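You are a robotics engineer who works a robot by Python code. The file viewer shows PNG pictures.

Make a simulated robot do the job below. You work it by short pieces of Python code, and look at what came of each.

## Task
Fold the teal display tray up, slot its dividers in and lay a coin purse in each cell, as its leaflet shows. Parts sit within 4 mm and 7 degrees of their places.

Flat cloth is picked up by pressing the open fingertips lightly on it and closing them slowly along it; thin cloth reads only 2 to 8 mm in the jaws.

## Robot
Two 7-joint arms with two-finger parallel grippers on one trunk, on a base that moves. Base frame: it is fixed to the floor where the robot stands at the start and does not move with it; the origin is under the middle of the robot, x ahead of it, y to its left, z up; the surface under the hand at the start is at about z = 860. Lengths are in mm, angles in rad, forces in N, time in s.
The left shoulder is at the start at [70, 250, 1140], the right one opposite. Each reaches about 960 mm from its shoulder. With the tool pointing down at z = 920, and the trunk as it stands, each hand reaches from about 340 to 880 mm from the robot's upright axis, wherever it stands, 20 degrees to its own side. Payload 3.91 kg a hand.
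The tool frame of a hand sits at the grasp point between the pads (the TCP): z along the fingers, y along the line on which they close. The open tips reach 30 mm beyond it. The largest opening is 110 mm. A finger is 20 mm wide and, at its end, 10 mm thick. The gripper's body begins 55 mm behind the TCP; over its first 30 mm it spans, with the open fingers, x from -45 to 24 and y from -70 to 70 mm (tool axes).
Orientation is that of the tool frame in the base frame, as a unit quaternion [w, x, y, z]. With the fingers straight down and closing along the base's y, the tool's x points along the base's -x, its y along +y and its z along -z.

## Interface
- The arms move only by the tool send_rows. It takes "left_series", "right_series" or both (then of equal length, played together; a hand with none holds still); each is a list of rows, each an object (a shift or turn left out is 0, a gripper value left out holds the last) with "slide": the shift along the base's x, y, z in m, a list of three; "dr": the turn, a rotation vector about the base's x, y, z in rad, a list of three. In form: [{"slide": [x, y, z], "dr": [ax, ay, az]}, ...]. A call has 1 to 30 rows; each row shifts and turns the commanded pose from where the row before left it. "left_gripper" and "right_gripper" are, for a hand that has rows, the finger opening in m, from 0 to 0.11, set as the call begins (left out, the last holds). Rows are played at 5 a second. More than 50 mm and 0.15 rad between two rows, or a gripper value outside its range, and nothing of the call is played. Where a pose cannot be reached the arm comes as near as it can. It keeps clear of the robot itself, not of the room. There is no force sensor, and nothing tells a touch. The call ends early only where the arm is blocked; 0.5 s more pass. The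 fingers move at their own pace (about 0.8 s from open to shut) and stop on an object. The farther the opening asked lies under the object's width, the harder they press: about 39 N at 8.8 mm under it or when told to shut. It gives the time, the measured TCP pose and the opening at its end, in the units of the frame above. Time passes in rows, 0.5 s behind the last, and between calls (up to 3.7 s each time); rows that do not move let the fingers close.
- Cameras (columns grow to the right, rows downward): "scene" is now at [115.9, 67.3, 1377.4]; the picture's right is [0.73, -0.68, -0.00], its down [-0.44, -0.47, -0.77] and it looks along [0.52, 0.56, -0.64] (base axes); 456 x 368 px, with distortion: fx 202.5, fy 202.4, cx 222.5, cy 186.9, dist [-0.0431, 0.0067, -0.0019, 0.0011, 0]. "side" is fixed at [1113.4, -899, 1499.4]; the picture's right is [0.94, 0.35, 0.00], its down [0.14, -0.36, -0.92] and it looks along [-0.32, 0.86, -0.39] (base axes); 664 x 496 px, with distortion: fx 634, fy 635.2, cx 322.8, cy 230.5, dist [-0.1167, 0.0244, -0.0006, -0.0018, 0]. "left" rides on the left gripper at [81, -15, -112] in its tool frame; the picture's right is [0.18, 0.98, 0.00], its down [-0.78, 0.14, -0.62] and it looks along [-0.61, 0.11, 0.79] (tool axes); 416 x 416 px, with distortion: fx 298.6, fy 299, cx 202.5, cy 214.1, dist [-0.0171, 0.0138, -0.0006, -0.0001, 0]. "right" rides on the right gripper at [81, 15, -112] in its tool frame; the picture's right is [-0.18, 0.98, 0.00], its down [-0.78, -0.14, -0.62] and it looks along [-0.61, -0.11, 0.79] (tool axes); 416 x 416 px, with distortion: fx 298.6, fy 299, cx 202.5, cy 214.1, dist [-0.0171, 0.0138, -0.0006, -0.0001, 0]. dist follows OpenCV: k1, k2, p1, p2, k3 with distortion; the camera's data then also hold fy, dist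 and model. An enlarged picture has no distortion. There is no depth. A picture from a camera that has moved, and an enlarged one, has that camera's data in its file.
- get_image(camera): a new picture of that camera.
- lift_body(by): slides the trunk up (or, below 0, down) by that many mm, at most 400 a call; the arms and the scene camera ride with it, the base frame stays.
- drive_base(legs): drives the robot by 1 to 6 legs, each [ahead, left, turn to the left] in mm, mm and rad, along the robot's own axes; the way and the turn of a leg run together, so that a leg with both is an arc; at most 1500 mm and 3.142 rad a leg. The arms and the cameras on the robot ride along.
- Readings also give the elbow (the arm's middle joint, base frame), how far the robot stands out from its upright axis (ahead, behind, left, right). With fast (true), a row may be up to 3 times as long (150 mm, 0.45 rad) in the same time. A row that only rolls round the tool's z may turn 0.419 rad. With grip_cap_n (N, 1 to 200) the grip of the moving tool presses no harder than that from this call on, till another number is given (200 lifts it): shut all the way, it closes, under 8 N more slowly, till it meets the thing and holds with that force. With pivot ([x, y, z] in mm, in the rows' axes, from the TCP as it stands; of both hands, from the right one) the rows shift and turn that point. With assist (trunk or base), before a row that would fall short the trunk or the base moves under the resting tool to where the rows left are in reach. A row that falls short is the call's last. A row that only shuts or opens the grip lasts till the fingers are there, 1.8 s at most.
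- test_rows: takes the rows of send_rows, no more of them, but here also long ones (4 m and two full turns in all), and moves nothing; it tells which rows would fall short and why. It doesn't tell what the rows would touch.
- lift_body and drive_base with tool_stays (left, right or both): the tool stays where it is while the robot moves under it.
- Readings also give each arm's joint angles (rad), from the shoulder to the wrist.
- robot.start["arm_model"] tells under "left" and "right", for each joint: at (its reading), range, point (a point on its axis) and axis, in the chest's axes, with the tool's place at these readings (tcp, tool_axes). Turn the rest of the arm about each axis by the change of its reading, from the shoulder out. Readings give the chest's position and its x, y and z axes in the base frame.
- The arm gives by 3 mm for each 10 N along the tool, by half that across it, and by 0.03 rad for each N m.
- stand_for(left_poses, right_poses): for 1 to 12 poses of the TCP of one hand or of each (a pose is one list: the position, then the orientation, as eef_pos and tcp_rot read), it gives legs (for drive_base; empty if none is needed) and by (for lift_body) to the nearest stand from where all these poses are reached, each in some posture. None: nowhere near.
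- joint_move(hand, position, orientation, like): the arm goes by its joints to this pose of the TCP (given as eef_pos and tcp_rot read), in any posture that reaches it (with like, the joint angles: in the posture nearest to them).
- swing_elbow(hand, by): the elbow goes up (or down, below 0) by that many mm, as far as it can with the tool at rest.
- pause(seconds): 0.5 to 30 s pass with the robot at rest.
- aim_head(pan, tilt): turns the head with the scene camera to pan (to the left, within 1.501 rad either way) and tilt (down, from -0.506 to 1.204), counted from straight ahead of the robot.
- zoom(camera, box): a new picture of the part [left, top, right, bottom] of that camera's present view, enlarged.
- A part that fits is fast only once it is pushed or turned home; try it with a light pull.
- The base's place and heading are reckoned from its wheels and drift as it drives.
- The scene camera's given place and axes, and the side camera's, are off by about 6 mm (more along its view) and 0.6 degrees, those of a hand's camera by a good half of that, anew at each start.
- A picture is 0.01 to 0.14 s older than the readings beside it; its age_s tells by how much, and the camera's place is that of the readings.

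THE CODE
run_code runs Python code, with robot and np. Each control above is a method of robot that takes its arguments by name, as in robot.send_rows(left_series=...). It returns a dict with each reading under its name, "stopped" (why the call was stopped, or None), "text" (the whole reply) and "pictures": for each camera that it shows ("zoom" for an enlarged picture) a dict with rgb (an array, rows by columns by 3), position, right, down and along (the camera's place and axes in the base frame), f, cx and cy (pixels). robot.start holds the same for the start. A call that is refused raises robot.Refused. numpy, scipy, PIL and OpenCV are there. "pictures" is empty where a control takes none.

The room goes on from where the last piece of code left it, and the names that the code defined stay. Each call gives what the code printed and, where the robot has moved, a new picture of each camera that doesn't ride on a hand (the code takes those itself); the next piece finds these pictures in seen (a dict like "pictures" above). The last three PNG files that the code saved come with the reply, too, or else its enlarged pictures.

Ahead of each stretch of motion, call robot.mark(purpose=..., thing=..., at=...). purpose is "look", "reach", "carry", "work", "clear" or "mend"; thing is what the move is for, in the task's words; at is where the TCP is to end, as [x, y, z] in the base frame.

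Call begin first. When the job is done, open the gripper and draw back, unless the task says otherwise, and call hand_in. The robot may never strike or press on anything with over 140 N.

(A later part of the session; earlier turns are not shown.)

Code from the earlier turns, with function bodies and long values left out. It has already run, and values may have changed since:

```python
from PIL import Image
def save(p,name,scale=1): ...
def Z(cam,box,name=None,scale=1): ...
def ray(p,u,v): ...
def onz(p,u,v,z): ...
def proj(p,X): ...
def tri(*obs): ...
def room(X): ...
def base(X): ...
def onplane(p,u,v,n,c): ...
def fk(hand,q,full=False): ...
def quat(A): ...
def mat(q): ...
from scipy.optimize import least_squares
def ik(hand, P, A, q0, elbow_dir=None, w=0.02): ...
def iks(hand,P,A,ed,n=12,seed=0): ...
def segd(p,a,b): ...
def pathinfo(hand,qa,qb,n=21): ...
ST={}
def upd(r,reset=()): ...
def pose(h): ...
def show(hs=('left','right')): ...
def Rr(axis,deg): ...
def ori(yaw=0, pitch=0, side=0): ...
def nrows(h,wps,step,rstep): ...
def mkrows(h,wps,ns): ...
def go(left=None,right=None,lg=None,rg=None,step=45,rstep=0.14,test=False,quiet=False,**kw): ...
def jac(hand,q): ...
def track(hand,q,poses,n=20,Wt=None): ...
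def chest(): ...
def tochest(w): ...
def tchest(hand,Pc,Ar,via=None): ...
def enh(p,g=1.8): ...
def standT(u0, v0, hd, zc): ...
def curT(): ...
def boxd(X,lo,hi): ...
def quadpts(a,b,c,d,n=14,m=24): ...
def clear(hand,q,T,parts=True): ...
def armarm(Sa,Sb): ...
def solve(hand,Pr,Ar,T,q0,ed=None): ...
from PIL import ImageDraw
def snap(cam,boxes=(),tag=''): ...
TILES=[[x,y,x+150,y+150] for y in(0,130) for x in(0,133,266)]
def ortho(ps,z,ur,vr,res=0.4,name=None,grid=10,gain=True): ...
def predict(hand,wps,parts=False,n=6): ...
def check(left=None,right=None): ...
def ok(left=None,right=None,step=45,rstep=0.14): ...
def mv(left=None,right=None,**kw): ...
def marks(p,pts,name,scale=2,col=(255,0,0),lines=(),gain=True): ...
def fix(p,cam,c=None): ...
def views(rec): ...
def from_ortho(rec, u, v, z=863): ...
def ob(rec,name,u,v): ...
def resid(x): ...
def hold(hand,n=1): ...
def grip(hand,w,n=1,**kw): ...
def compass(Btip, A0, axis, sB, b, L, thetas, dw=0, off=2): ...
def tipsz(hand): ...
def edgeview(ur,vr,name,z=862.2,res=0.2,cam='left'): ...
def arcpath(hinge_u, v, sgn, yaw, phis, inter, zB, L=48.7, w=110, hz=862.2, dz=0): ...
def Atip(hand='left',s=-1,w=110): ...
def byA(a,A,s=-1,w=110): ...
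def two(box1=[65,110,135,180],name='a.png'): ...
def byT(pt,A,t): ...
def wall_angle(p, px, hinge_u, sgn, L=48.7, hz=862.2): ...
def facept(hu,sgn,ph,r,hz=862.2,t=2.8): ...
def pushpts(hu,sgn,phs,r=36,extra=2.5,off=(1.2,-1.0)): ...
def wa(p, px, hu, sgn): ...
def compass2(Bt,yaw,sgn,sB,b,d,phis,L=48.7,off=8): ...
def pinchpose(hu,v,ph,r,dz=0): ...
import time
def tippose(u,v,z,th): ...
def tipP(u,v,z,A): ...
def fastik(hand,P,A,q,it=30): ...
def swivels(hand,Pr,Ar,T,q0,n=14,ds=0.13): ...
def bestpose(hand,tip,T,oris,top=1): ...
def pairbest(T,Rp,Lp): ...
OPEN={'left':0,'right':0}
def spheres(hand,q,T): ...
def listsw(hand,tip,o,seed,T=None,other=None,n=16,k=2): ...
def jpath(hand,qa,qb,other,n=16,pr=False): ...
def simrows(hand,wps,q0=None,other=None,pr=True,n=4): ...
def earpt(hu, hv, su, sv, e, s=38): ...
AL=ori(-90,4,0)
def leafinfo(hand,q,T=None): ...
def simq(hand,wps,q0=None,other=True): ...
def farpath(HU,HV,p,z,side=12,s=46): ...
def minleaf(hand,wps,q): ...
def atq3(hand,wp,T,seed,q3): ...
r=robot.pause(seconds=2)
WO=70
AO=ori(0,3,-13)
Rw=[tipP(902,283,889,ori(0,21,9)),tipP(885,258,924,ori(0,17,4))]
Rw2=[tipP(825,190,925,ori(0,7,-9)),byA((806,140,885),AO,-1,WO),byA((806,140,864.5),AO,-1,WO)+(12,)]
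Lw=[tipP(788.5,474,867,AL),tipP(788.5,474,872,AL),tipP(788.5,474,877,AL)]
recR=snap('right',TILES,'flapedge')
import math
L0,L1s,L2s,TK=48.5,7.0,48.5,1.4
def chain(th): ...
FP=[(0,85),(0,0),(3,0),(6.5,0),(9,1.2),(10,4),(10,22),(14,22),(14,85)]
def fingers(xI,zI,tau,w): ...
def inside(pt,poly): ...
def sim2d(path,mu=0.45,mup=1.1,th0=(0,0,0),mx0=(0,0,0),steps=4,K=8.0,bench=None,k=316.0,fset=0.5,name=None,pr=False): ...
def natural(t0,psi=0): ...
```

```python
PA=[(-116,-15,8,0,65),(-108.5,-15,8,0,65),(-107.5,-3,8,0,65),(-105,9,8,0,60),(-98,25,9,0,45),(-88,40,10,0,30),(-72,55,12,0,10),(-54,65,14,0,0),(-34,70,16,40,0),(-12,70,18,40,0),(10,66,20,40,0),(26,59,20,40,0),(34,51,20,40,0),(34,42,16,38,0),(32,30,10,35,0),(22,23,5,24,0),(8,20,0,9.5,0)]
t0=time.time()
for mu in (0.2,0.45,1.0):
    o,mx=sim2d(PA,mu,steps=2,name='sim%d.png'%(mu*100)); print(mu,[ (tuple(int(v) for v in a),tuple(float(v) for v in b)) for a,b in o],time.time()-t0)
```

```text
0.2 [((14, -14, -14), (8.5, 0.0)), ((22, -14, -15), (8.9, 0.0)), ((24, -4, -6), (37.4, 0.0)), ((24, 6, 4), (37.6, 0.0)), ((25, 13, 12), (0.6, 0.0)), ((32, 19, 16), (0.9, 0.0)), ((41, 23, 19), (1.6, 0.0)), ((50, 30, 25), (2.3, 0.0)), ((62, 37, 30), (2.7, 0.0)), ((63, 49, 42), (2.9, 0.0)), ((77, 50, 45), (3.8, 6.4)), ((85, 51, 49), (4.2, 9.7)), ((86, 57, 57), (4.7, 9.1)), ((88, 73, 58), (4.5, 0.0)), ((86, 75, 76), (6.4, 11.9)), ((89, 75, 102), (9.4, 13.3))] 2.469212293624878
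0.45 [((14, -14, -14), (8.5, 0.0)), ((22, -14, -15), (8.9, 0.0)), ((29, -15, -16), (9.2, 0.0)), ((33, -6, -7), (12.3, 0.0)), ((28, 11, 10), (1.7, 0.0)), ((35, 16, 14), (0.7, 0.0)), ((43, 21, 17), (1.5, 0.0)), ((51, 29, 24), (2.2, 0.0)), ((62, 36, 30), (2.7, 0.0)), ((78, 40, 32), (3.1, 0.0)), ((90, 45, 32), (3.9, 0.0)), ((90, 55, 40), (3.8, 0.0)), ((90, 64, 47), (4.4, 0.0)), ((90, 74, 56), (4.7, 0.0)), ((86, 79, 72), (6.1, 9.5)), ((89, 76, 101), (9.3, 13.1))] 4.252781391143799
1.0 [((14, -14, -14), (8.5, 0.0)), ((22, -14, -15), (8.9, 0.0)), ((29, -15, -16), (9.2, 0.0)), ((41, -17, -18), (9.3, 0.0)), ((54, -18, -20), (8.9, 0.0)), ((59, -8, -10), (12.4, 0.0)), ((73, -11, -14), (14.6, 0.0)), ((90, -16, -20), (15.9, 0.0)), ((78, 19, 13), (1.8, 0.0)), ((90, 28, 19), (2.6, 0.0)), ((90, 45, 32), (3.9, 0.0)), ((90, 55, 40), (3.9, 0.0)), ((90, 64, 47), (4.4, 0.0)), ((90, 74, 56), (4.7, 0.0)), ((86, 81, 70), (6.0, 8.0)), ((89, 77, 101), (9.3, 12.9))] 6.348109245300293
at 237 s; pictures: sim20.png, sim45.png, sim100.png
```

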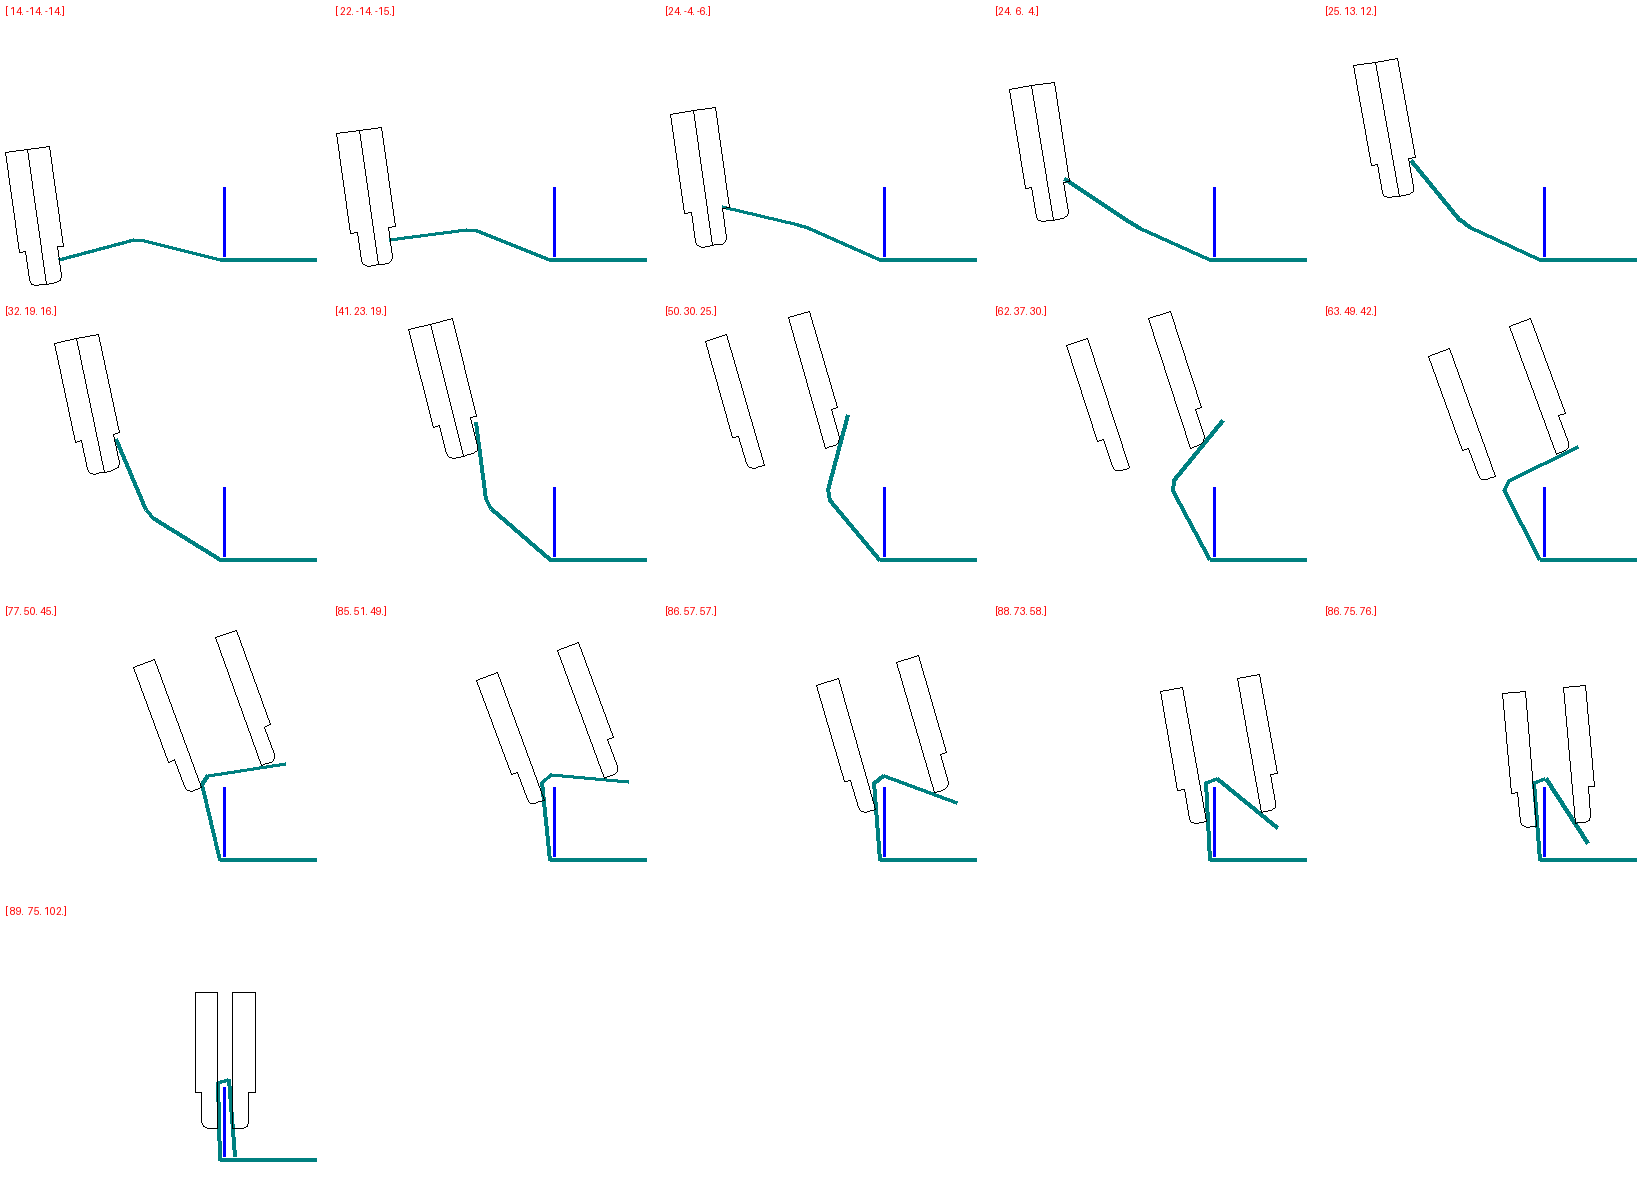

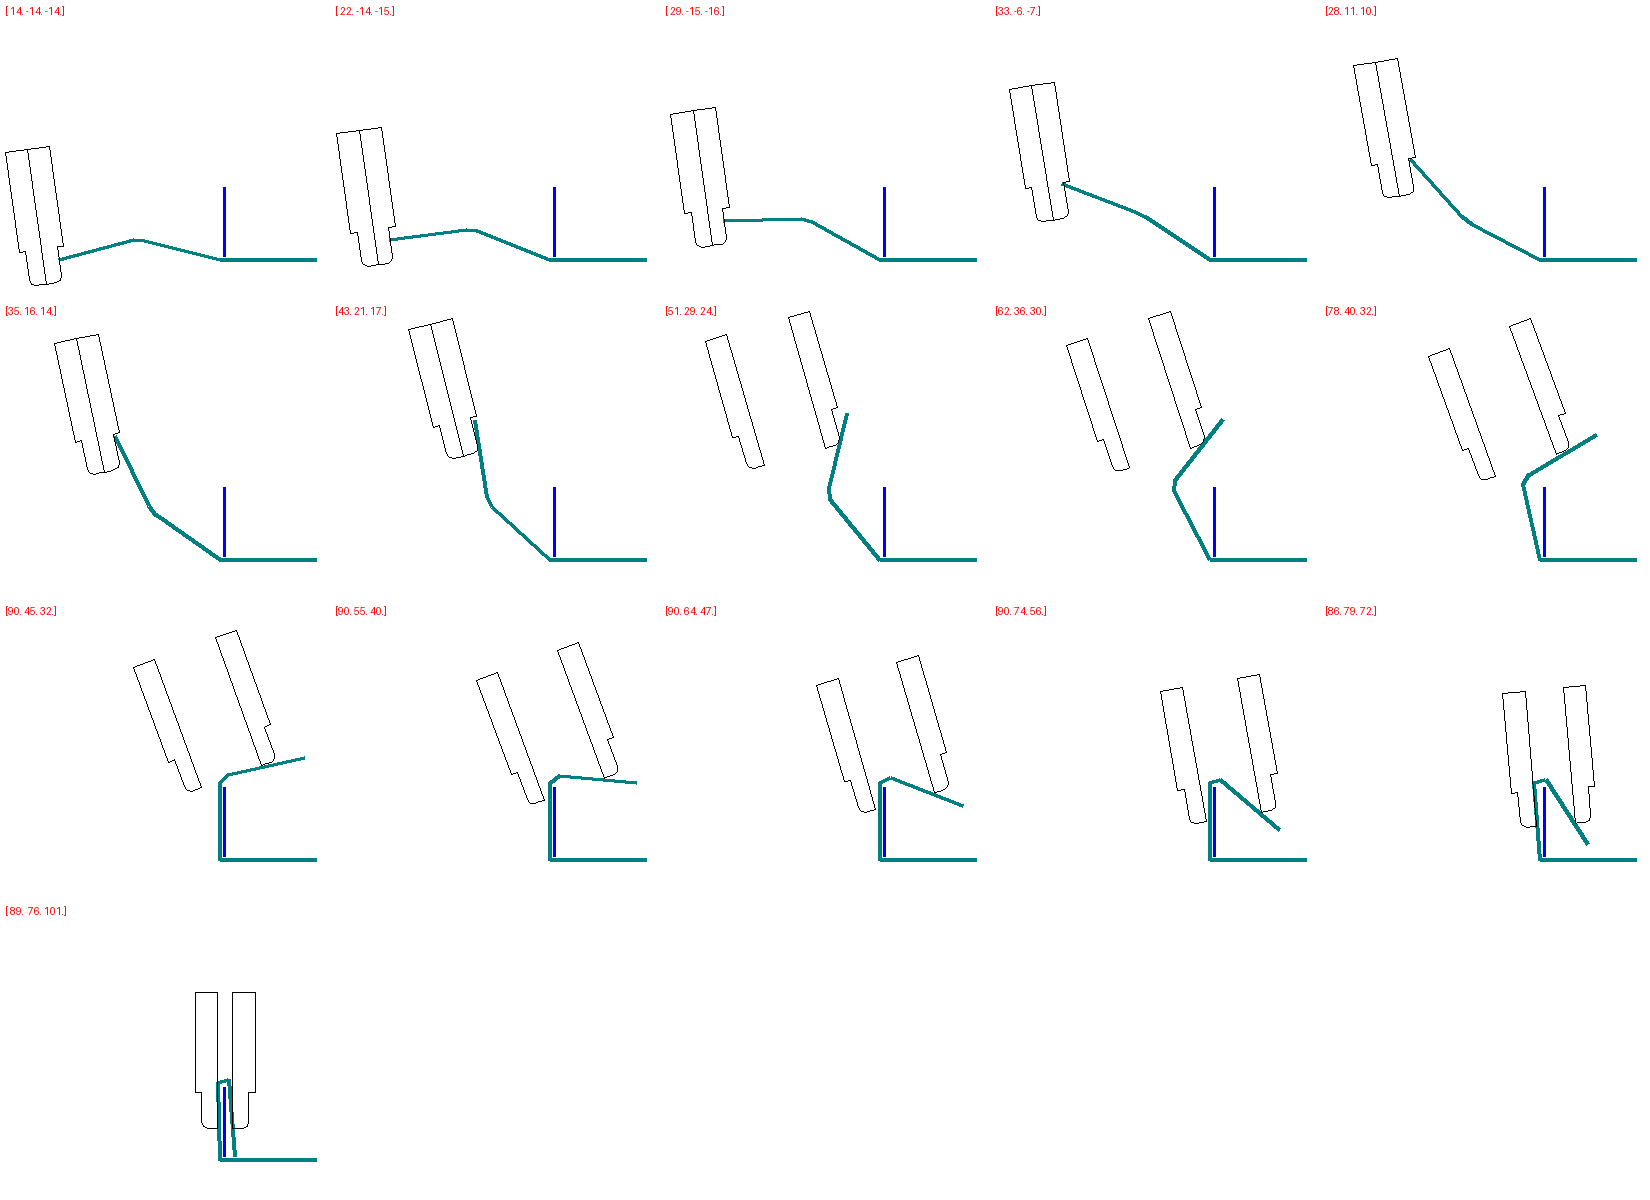

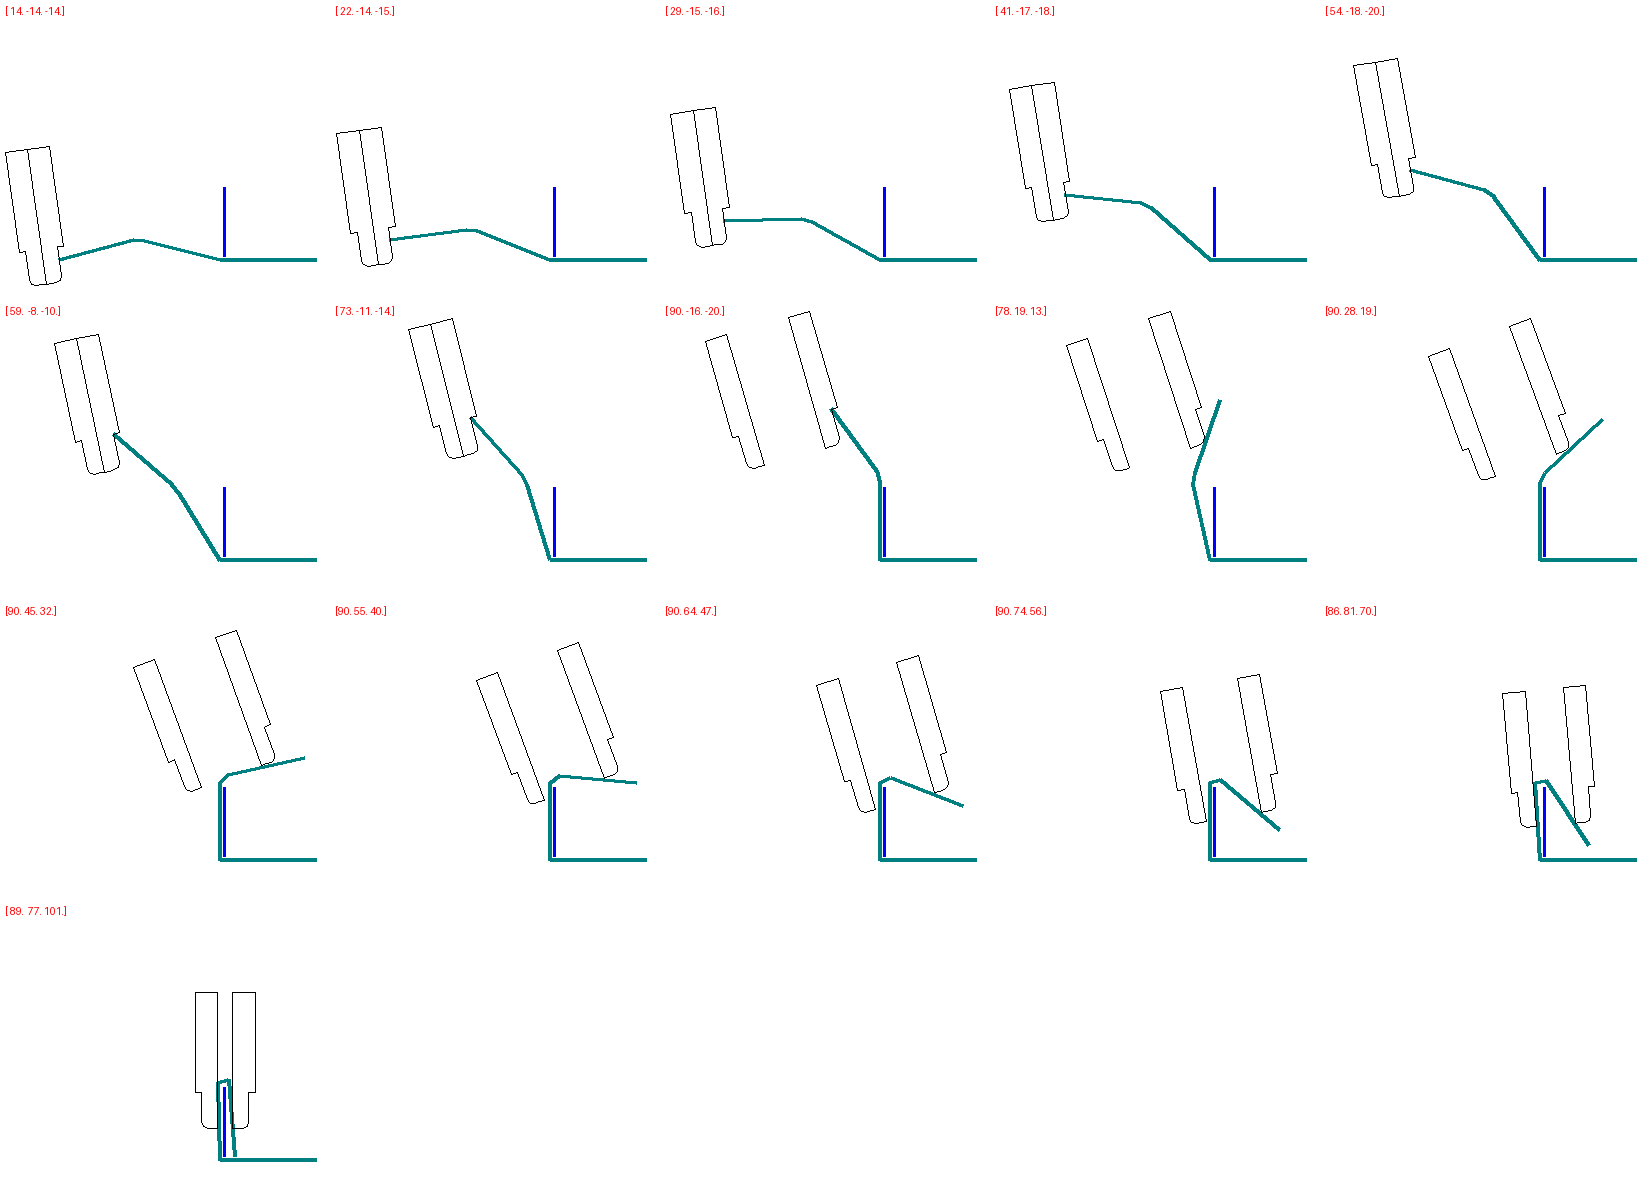

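```python
def mkPA(dx=0):
    P=[(-112.5,-20,12,0,65),(-109.5,-10,12,0,65),(-106.5,2,12,0,60),(-102,14,12,0,55),(-95,28,12,0,45),(-85,42,12,0,30),(-70,56,13,0,10),(-52,65,14,0,0),(-32,70,16,40,0)]
    return [(p[0]+dx,)+p[1:] for p in P]
for mu in (0.2,0.45,1.0):
    for dx in (-2,0,2):
        o,mx=sim2d(mkPA(dx),mu,steps=2,K=2.5); print(mu,dx,[ (tuple(int(v) for v in a),float(b[0])) for a,b in o])
GP0=np.array([[x,y,z,6] for x in(-19,19) for y in(-64,-32,0,32,64) for z in(-61,-100)]+[[-38,0,-75,12],[-38,0,-105,12]]+[[0,62,20,11],[0,62,-20,12],[0,-62,20,11],[0,-62,-20,12],[85,0,-122,30],[50,0,-140,22]],float)
def spheres(hand,q,T):
    P,A,pts,_=fk(hand,q,True); c,C=T; S=[]
    for t in (0.15,0.4,0.7): S.append([*(pts[1]+t*(pts[3]-pts[1])),62])
    S.append([*pts[3],66])
    for t in (0.15,0.3,0.45,0.6,0.8): S.append([*(pts[3]+t*(pts[5]-pts[3])),54])
    S.append([*pts[5],52]); S.append([*(pts[5]+0.3*(P-pts[5])),46])
    g=GP0.copy(); g[-6:-2,1]=np.sign(g[-6:-2,1])*(OPEN[hand]/2+5); g[-2:,1]=-15 if hand=='left' else 15
    S=np.array(S); G=np.c_[P+g[:,:3]@A.T,g[:,3]]; S=np.vstack([S,G])
    Sr=S.copy(); Sr[:,:3]=c+S[:,:3]@C.T
    return Sr,S
OPEN['right']=0
qR=np.array(ST['right_joint angles'])
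for z in (865,885,905,925,945):
    for u,p,s in ((805,5,5),(805,10,5),(790,8,5)):
        x=atq3('right',tipP(u,137,z,ori(0,p,s)),curT(),qR,-2.0); print(z,u,p,s,leafinfo('right',x[1]),end=' | ')
    print()
for lift,roll,dv in ((60,0,0),(40,4,0),(20,8,-5),(35,8,-5),(80,0,0)):
    w=[tipP(788.5,474+dv,867+lift,ori(-90,4,-roll))]; print(lift,roll,ok(left=w)); q=simrows('left',w,pr=False); print('   ',q.round(2),round(clear('left',q,curT())[0]['side']))
```

```text
0.2 -2 [((1, 0, 0), 1.2), ((7, 5, 4), 0.9), ((11, 8, 7), 0.9), ((18, 11, 10), 0.7), ((24, 14, 13), 0.7), ((32, 18, 16), 0.9), ((40, 23, 20), 1.6), ((50, 30, 25), 2.2)]
0.2 0 [((3, 2, 2), 1.1), ((8, 6, 5), 0.9), ((12, 9, 8), 1.2), ((19, 12, 10), 0.7), ((25, 15, 13), 0.8), ((33, 19, 17), 0.9), ((41, 23, 20), 1.7), ((51, 30, 25), 2.3)]
0.2 2 [((6, 3, 2), 13.4), ((7, 9, 8), 14.1), ((10, 14, 13), 7.3), ((17, 16, 14), 5.5), ((25, 16, 15), 0.8), ((33, 19, 17), 0.9), ((43, 24, 20), 1.7), ((53, 30, 25), 2.3)]
0.45 -2 [((1, 0, 0), 1.2), ((-1, 9, 10), 4.1), ((6, 12, 12), 2.0), ((14, 13, 13), 1.4), ((22, 16, 15), 1.1), ((30, 20, 17), 1.0), ((38, 25, 22), 1.7), ((47, 32, 27), 2.3)]
0.45 0 [((0, 3, 3), 5.0), ((-1, 11, 11), 3.8), ((8, 12, 12), 1.7), ((16, 13, 13), 1.2), ((24, 16, 14), 0.9), ((33, 18, 16), 0.8), ((41, 24, 20), 1.7), ((50, 31, 26), 2.3)]
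0.45 2 [((-3, 8, 9), 4.9), ((0, 13, 13), 3.2), ((8, 14, 13), 2.3), ((16, 15, 14), 1.5), ((25, 16, 15), 0.9), ((34, 19, 16), 0.9), ((42, 24, 20), 1.8), ((53, 30, 25), 2.3)]
1.0 -2 [((1, 0, 0), 1.2), ((-2, 9, 10), 4.1), ((-1, 16, 16), 3.4), ((4, 21, 20), 2.6), ((10, 25, 24), 2.1), ((20, 28, 26), 1.7), ((29, 33, 30), 2.1), ((39, 38, 34), 2.4)]
1.0 0 [((0, 3, 3), 5.0), ((-1, 11, 11), 3.8), ((1, 17, 16), 3.0), ((7, 20, 19), 2.4), ((14, 23, 22), 1.9), ((24, 26, 24), 1.5), ((33, 31, 28), 2.1), ((44, 36, 31), 2.5)]
1.0 2 [((-3, 8, 9), 4.9), ((-1, 13, 13), 3.5), ((3, 17, 17), 2.7), ((10, 19, 18), 2.1), ((18, 21, 20), 1.6), ((29, 23, 21), 1.3), ((38, 28, 25), 2.0), ((49, 33, 28), 2.4)]
865 805 5 5 L1 30(6) L2 -1(13) | 865 805 10 5 L1 20(6) L2 0(11) | 865 790 8 5 L1 17(6) L2 8(11) | 
885 805 5 5 L1 40(6) L2 2(11) | 885 805 10 5 L1 30(6) L2 9(11) | 885 790 8 5 L1 28(6) L2 12(35) | 
905 805 5 5 L1 52(6) L2 11(11) | 905 805 10 5 L1 48(7) L2 14(35) | 905 790 8 5 L1 45(7) L2 15(35) | 
925 805 5 5 L1 70(7) L2 15(35) | 925 805 10 5 L1 58(7) L2 15(35) | 925 790 8 5 L1 55(37) L2 20(35) | 
945 805 5 5 L1 62(37) L2 20(35) | 945 805 10 5 L1 56(37) L2 20(35) | 945 790 8 5 L1 45(37) L2 27(35) | 
60 0 True
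    [ 1.83 -0.43  2.36  1.73  1.48  0.85  0.44] 29
40 4 True
    [ 1.8  -0.37  2.38  1.7   1.52  0.87  0.38] 19
20 8 True
    [ 1.77 -0.32  2.41  1.67  1.56  0.89  0.34] 14
35 8 True
    [ 1.8  -0.33  2.41  1.69  1.54  0.91  0.35] 14
80 0 True
    [ 1.86 -0.44  2.34  1.75  1.46  0.87  0.45] 29
at 237 s; pictures: scene, side
```

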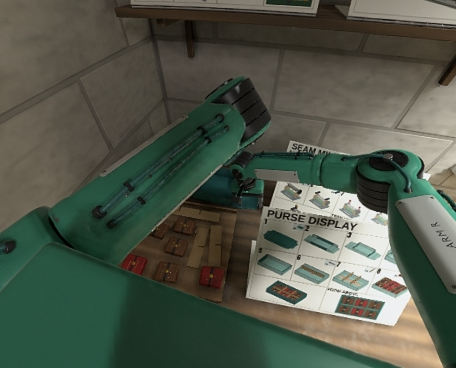

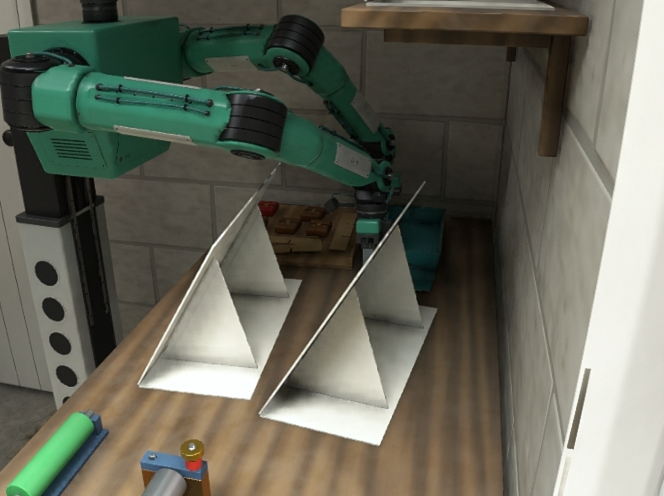

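```python
OPEN['right']=70
Rw=[tipP(806,176,893,ori(0,4,-8)),tipP(802,174,925,ori(0,6,-2)),tipP(794,168,955,ori(0,8,4))]
Lw=[tipP(788.5,474,877,AL),tipP(788.5,474,903,AL),tipP(773,474,933,AL)]
simq('right',Rw); check(left=Lw,right=Rw)
robot.mark(purpose='reach',thing='right end flap of the teal tray',at=list(base(tipP(792,129,912,ori(0,8,8))[0])))
mv(left=Lw,right=Rw,step=20,quiet=True)
OPEN['right']=0
Rw=[tipP(792,140,952,ori(0,8,8)),tipP(792,126,945,ori(0,8,8)),tipP(792,126,922,ori(0,8,8))]
simq('right',Rw); mv(right=Rw,rg=0,step=15); show(('left',))
recR=snap('right',TILES,'flapedge'); save(enh(recR['full']),'r.png',2)
b=ortho(views(recR),927,(740,880),(100,280),0.2,'b.png')
zs=Z('scene',[200,150,280,230],'s.png',2)
print(tipsz('right'))
```

```text
[804. 180. 923.] [ 1.51 -0.02 -2.03  1.21  1.56 -1.23  1.2 ] el [ 637.  -92. 1268.] L1 53(6) L2 22(35) {} aa 98
   [799. 175. 955.] [ 1.56  0.07 -1.99  1.35  1.54 -1.16  1.24] el [ 636. -128. 1289.] L1 68(6) L2 19(35) {} aa 96
   [790. 166. 985.] [ 1.6   0.17 -1.95  1.49  1.52 -1.09  1.29] el [ 631. -167. 1305.] L1 48(37) L2 25(35) {} aa 98
left q_end [ 1.85 -0.44  2.37  1.79  1.51  0.85  0.39] {'side': 29}
right q_end [ 1.6   0.17 -1.95  1.49  1.52 -1.09  1.29] {'leaf': 19}
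arm-arm 99
   [788. 136. 981.] [ 1.6   0.28 -1.95  1.58  1.5  -1.02  1.28] el [ 625. -207. 1303.] L1 43(37) L2 30(35) {} aa 181
   [788. 122. 974.] [ 1.59  0.3  -1.96  1.59  1.49 -1.01  1.26] el [ 622. -218. 1300.] L1 46(37) L2 18(35) {} aa 196
   [788. 122. 951.] [ 1.56  0.29 -1.98  1.56  1.46 -0.98  1.27] el [ 623. -214. 1287.] L1 51(7) L2 9(35) {} aa 207
right tcp [788.  123.1 952.3] err [0.2 1.2 0.9] rot [-0.2 -0.  -0. ] open 0.0 elbow [ 623. -211. 1295.] q [ 1.58  0.29 -2.    1.58  1.47 -0.97  1.28]
t 241.4 chest [ 192.  165. 1300.] stopped None
left tcp [768.8 472.7 962.7] err [-2.1 -1.3 -0.2] rot [ 0.1  0.3 -0.1] open 2.2 elbow [ 621.  253. 1422.] q [ 1.95 -0.37  2.51  1.82  1.41  0.72  0.4 ]
t 241.4 chest [ 192.  165. 1300.] stopped None
[array([792.18, 127.11, 922.87]), array([792.18, 127.11, 922.87])]
at 241 s; pictures: scene, side, r.png, b.png, s.png
```

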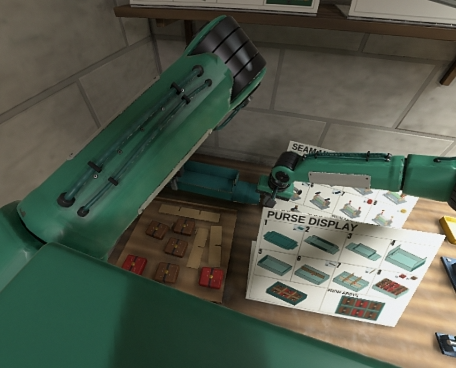

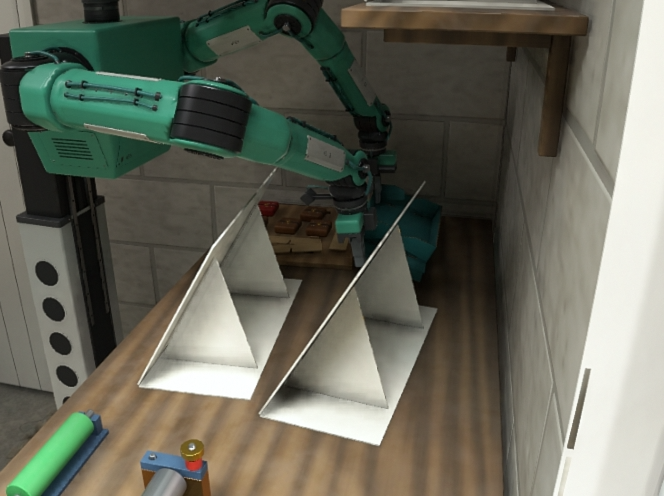

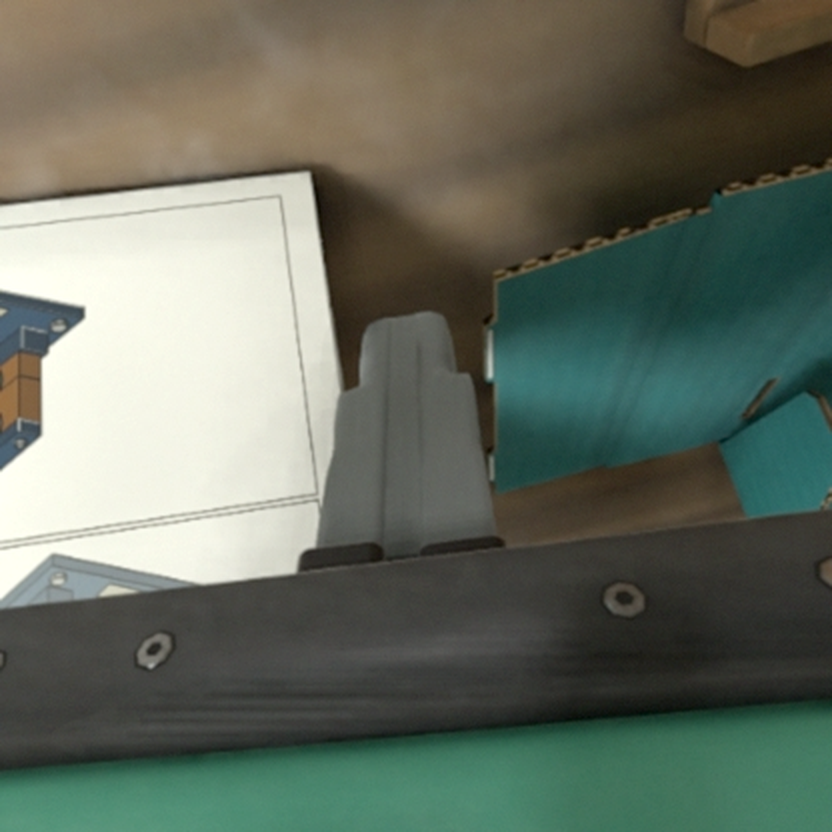

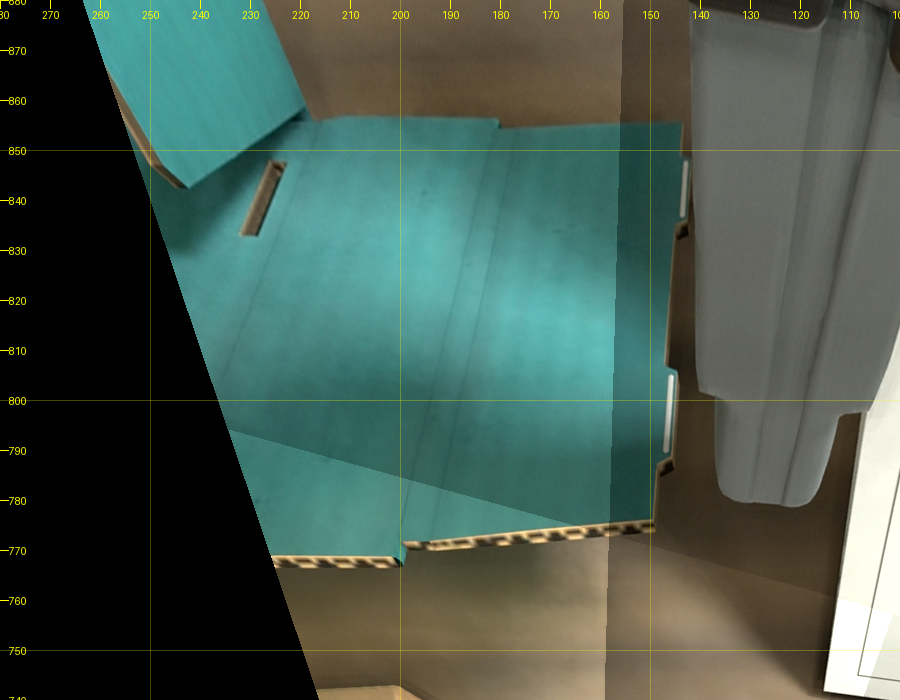

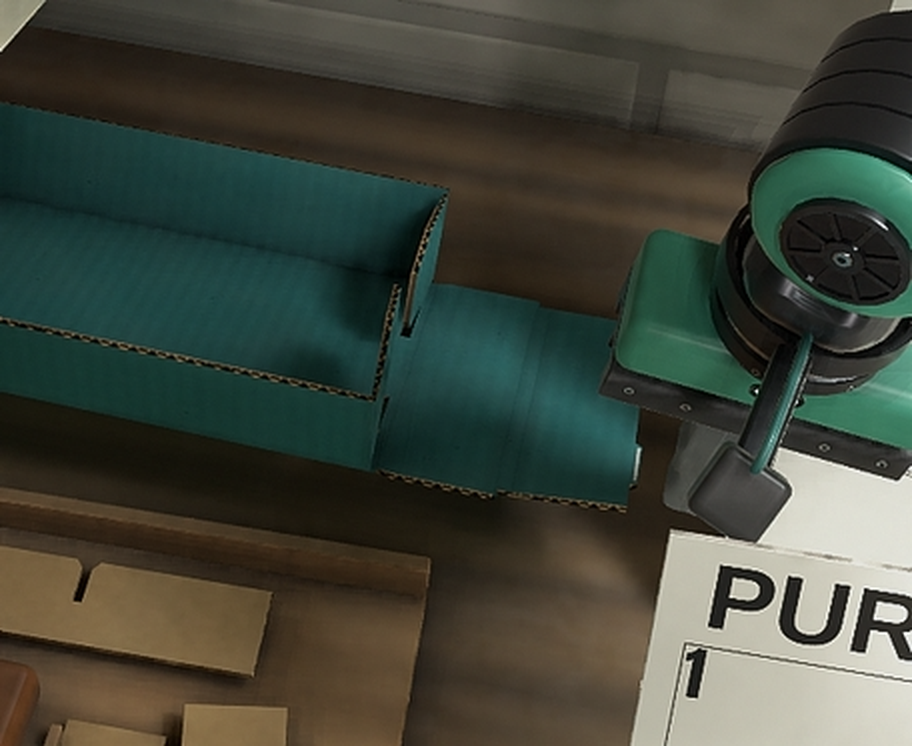

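```python
cp=room(fix(recR['full'],'right')['position'])
obs=[((655,521),(5,101)),((682,122),(149,101)),((499,119),(155.5,48.5)),((400,556),(-1.4,48.5)),((263,199),(117.75,-7.15)),((677,371),(51,104)),((674,461),(22,104))]
def model(x,a,b):
    uc,vh,zc,yaw,rho,t0=x
    l=np.array([a,-b*np.cos(np.radians(t0)) if b>0 else -b,1.4+(b*np.sin(np.radians(t0)) if b>0 else 0)])
    return np.array([uc,vh,zc])+Rr([0,0,1],yaw+1e-9)@Rr([0,1,0],rho)@l
def f(x):
    e=[]
    for (px,py),(a,b) in obs:
        X=model(x,a,b); Y=cp+(X-cp)*(927-cp[2])/(X[2]-cp[2]); e+=[Y[0]-(880-0.2*py),Y[1]-(280-0.2*px)]
    return e+[0.05*x[5]]
s=least_squares(f,[771,250,925,0,25,0]); print(s.x.round(1),np.round(s.fun,1))
for a,b in ((5,101),(13,101),(22,104),(30,104),(155,0),(149,101)): print(a,b,model(s.x,a,b).round(1))
```

```text
[771.2 250.6 922.4   0.8  16.5   0.4] [-0.5 -0.2 -0.4  0.1  0.8  0.7  0.6  0.4 -0.5 -0.6  0.4 -0.4 -0.3  0.   0. ]
5 101 [778.  149.7 923. ]
13 101 [785.6 149.8 920.7]
22 104 [794.3 146.9 918.2]
30 104 [802.  147.  915.9]
155 0 [920.2 252.6 879.8]
149 101 [916.  151.6 882.1]
at 241 s; pictures: none, as the robot has not moved
```

```python
def fingerwp(hand,sv,vH0,uc,a,xI,zI,tau,w,pitch=8,zc=860.8,rho=0):
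    # sv: +1 when inward is +v (right end), -1 for the left end; the inner finger's pad tip goes to (xI,zI) in the tray's section
    r_=np.radians(rho); A=ori(0,pitch,sv*tau)
    pt=[uc+a*np.cos(r_)+zI*np.sin(r_),vH0+sv*xI,zc-a*np.sin(r_)+zI*np.cos(r_)]
    return byA(np.array(pt)-ERR[hand],A,sv,w)
ERR={'right':np.array([0.3,1.3,0.8]),'left':np.array([-1,0.5,0.8])}
def trayat(h):
    zc=860.8+max(0,h-4.4); return dict(zc=zc,rho=min(16.5,np.degrees(np.arcsin((zc-860.8)/155))))
S1=[(-112.5,-20,10,66),(-109.5,-10,10,60),(-106.5,2,10,52),(-102,14,11,44),(-95,28,12,34),(-85,42,12,22),(-70,56,13,10),(-52,65,14,0)]
Rw=[fingerwp('right',1,250.6,771.2,26,x,z,t,0,**trayat(h)) for x,z,t,h in S1]
Lw=[tipP(773,474,867+h,AL) for x,z,t,h in S1]
simq('right',Rw); print(ok(left=Lw,right=Rw))
robot.mark(purpose='work',thing='right end flap of the teal tray',at=list(base(Rw[-1][0])))
mv(left=[Lw[0]]+Lw[:5],right=[tipP(790,132,900,ori(0,8,10))]+Rw[:5],step=12)
recR=snap('right',TILES,'flapup'); save(enh(recR['full']),'r.png',2)
zs=Z('scene',[200,150,280,230],'s.png',2)
```

```text
[786. 132. 924.] [ 1.52  0.27 -2.01  1.53  1.45 -0.91  1.27] el [ 624. -205. 1272.] L1 37(7) L2 12(35) {} aa 222
   [789. 135. 928.] [ 1.53  0.26 -2.    1.52  1.46 -0.91  1.26] el [ 625. -202. 1273.] L1 40(6) L2 15(35) {} aa 219
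   [792. 138. 931.] [ 1.53  0.26 -2.    1.51  1.47 -0.92  1.26] el [ 626. -199. 1275.] L1 43(6) L2 17(11) {} aa 215
   [795. 142. 936.] [ 1.53  0.26 -1.99  1.5   1.48 -0.91  1.24] el [ 626. -199. 1274.] L1 45(6) L2 17(11) {} aa 213
   [798. 148. 941.] [ 1.53  0.25 -1.97  1.49  1.49 -0.91  1.24] el [ 626. -197. 1275.] L1 48(6) L2 18(11) {} aa 209
   [797. 158. 945.] [ 1.53  0.23 -1.97  1.49  1.5  -0.92  1.25] el [ 628. -190. 1276.] L1 51(6) L2 21(11) {} aa 199
   [795. 173. 950.] [ 1.53  0.21 -1.96  1.48  1.5  -0.91  1.26] el [ 630. -182. 1276.] L1 52(6) L2 27(11) {} aa 187
   [793. 190. 954.] [ 1.53  0.19 -1.95  1.47  1.5  -0.91  1.28] el [ 633. -172. 1276.] L1 54(6) L2 33(11) {} aa 174
True
left tcp [767.9 477.  932.9] err [-3.  3.  2.] rot [0.4 0.4 0.3] open 2.2 elbow [ 630.  261. 1404.] q [ 1.89 -0.35  2.52  1.79  1.46  0.68  0.37]
right tcp [798.2 148.7 941.2] err [0.6 0.5 0. ] rot [-0.3 -0.2 -0.1] open 0.0 elbow [ 625. -199. 1278.] q [ 1.53  0.26 -1.96  1.51  1.47 -0.93  1.25]
t 243.3 chest [ 192.  165. 1300.] stopped None
at 243 s; pictures: scene, side, r.png, s.png
```

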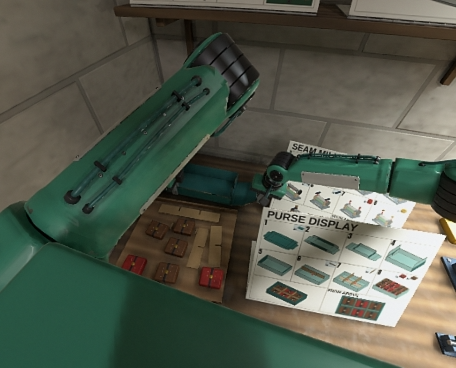

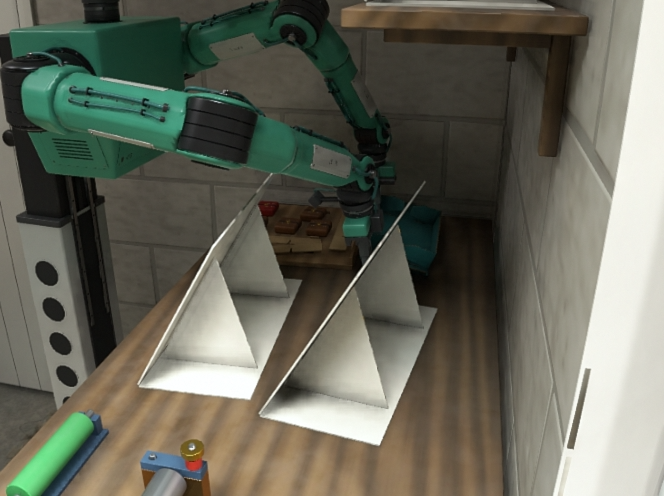

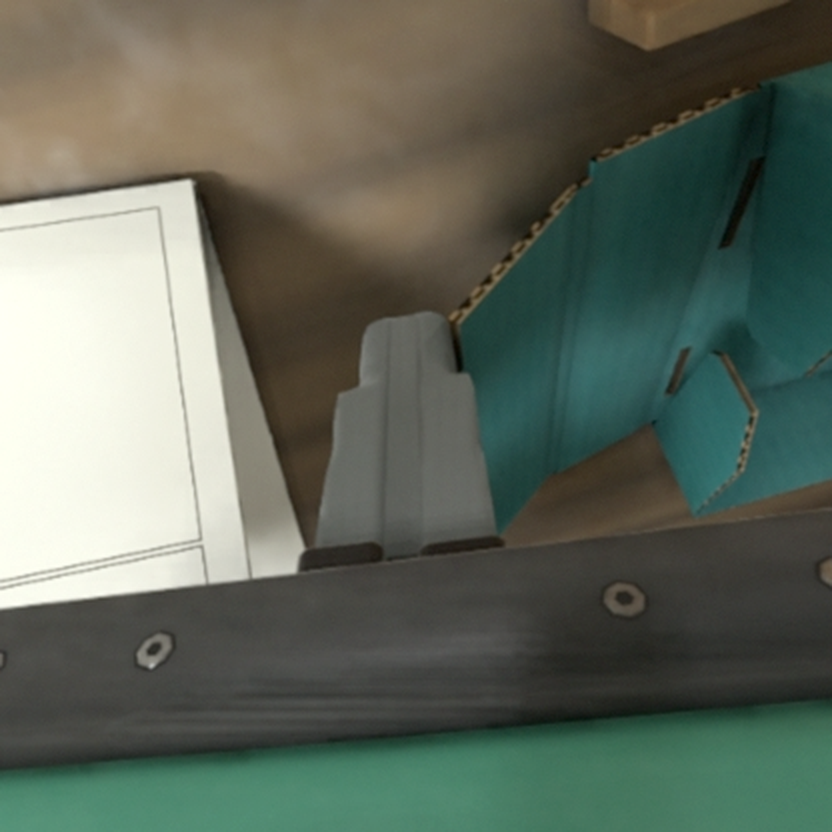

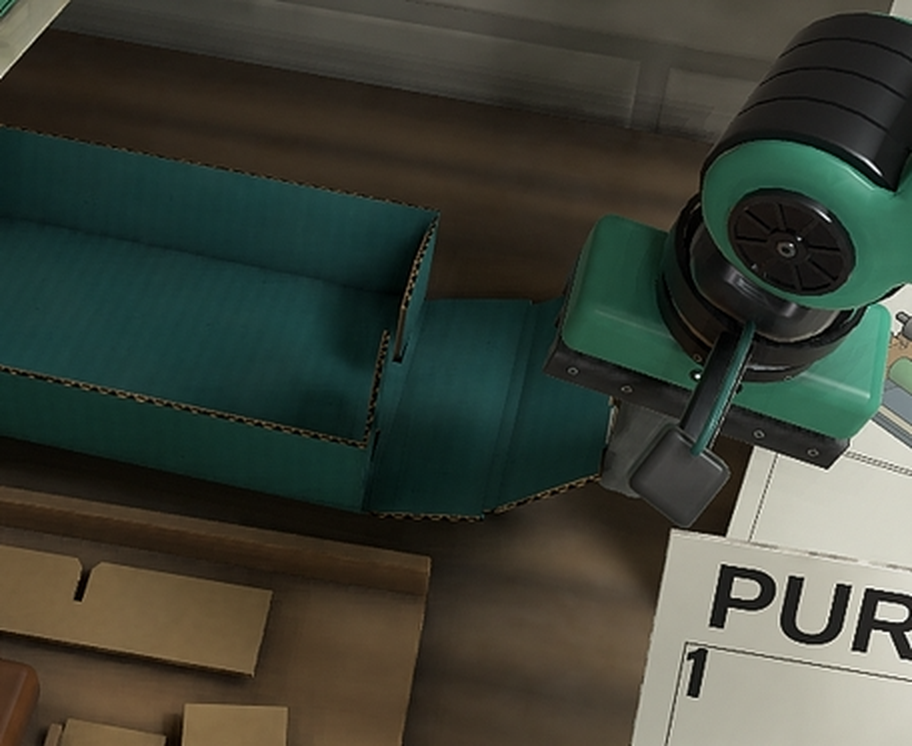

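```python
def trayX(x,a,b,sv=1,side=1.4):
    uc,vh,zc,yaw,rho,t0,t1,t2=x
    if b<=0: px,pz=-b,side
    else:
        p,ds=chain(np.radians([t0,t1,t2])); j=0 if b<=L0 else (1 if b<=L0+L1s else 2); s_=b-(0,L0,L0+L1s)[j]
        px=p[j][0]+s_*ds[j][0]+side*ds[j][1]; pz=p[j][1]+s_*ds[j][1]-side*ds[j][0]
    return np.array([uc,vh,zc])+Rr([0,0,1],yaw+1e-9)@Rr([0,1,0],rho+1e-9)@np.array([a,sv*px,pz])
def fittray(obs,x0,sv=1,pri=(0.3,0.1,0.05,0.3,0.02,0.005,0.005,0.005)):
    def f(x):
        e=[]
        for p,px,ab in obs: e+=list(proj(p,base(trayX(x,ab[0],ab[1],sv,*ab[2:])))[0]-px)
        return np.r_[e,np.array(pri)*(x-np.array(x0)),0.1*(x[6]-x[7])]
    s=least_squares(f,x0); print('fit',s.x.round(1),'res',np.round(s.fun[:2*len(obs)],1)); return s.x
pf=fix(recR['full'],'right'); h2=lambda x,y:np.array([(x+0.5)/2-0.5,(y+0.5)/2-0.5])
obs=[(pf,h2(461,325),(5,101)),(pf,h2(597,163),(-1.4,48.5)),(pf,h2(741,203),(36.35,-7.15)),(pf,h2(678,371),(117.75,-7.15)),(pf,h2(556,472),(155.5,48.5)),(pf,h2(588,184),(2.3,55.5))]
x=fittray(obs,[769,253,892,0.5,11,15,12,12])
for a,b in ((5,101),(22,104),(30,104)): print(a,b,trayX(x,a,b).round(1))
print(tipsz('right'))
```

```text
fit [770.4 254.1 894.3   0.9  11.6  12.6  21.7  -0.4] res [ 0.5 -0.8  1.5 -1.7  0.8 -0.4 -0.4 -0.7 -0.2  0.7 -2.4  2.8]
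5 101 [785.  164.2 933.6]
22 104 [802.  162.  931.8]
30 104 [809.9 162.1 930.2]
[array([802.53, 154.65, 912.12]), array([802.53, 154.65, 912.12])]
at 243 s; pictures: none, as the robot has not moved
```

```python
S2=[(-85,42,12,22),(-70,56,13,10),(-52,65,14,-1)]
Rw=[fingerwp('right',1,253,770.5,27,x,z,t,0,**trayat(h+2)) for x,z,t,h in S2]
Lw=[tipP(774,473,867+h,AL) for x,z,t,h in S2]
mv(left=Lw,right=Rw,step=12)
recR=snap('right',TILES,'flapup'); save(enh(recR['full']),'r.png',2)
zs=Z('scene',[200,150,280,230],'s.png',2)
```

```text
left tcp [770.9 474.2 897.9] err [-1.   1.2  2. ] rot [-0.9  0.1  0.2] open 2.2 elbow [ 641.  271. 1382.] q [ 1.83 -0.32  2.54  1.74  1.51  0.65  0.34]
right tcp [794.4 193.9 955.8] err [1.4 1.3 2. ] rot [-0.4 -0.1 -0.2] open 0.0 elbow [ 632. -170. 1278.] q [ 1.54  0.19 -1.94  1.49  1.49 -0.92  1.29]
t 244.9 chest [ 191.  165. 1297.] stopped None
at 245 s; pictures: scene, side, r.png, s.png
```

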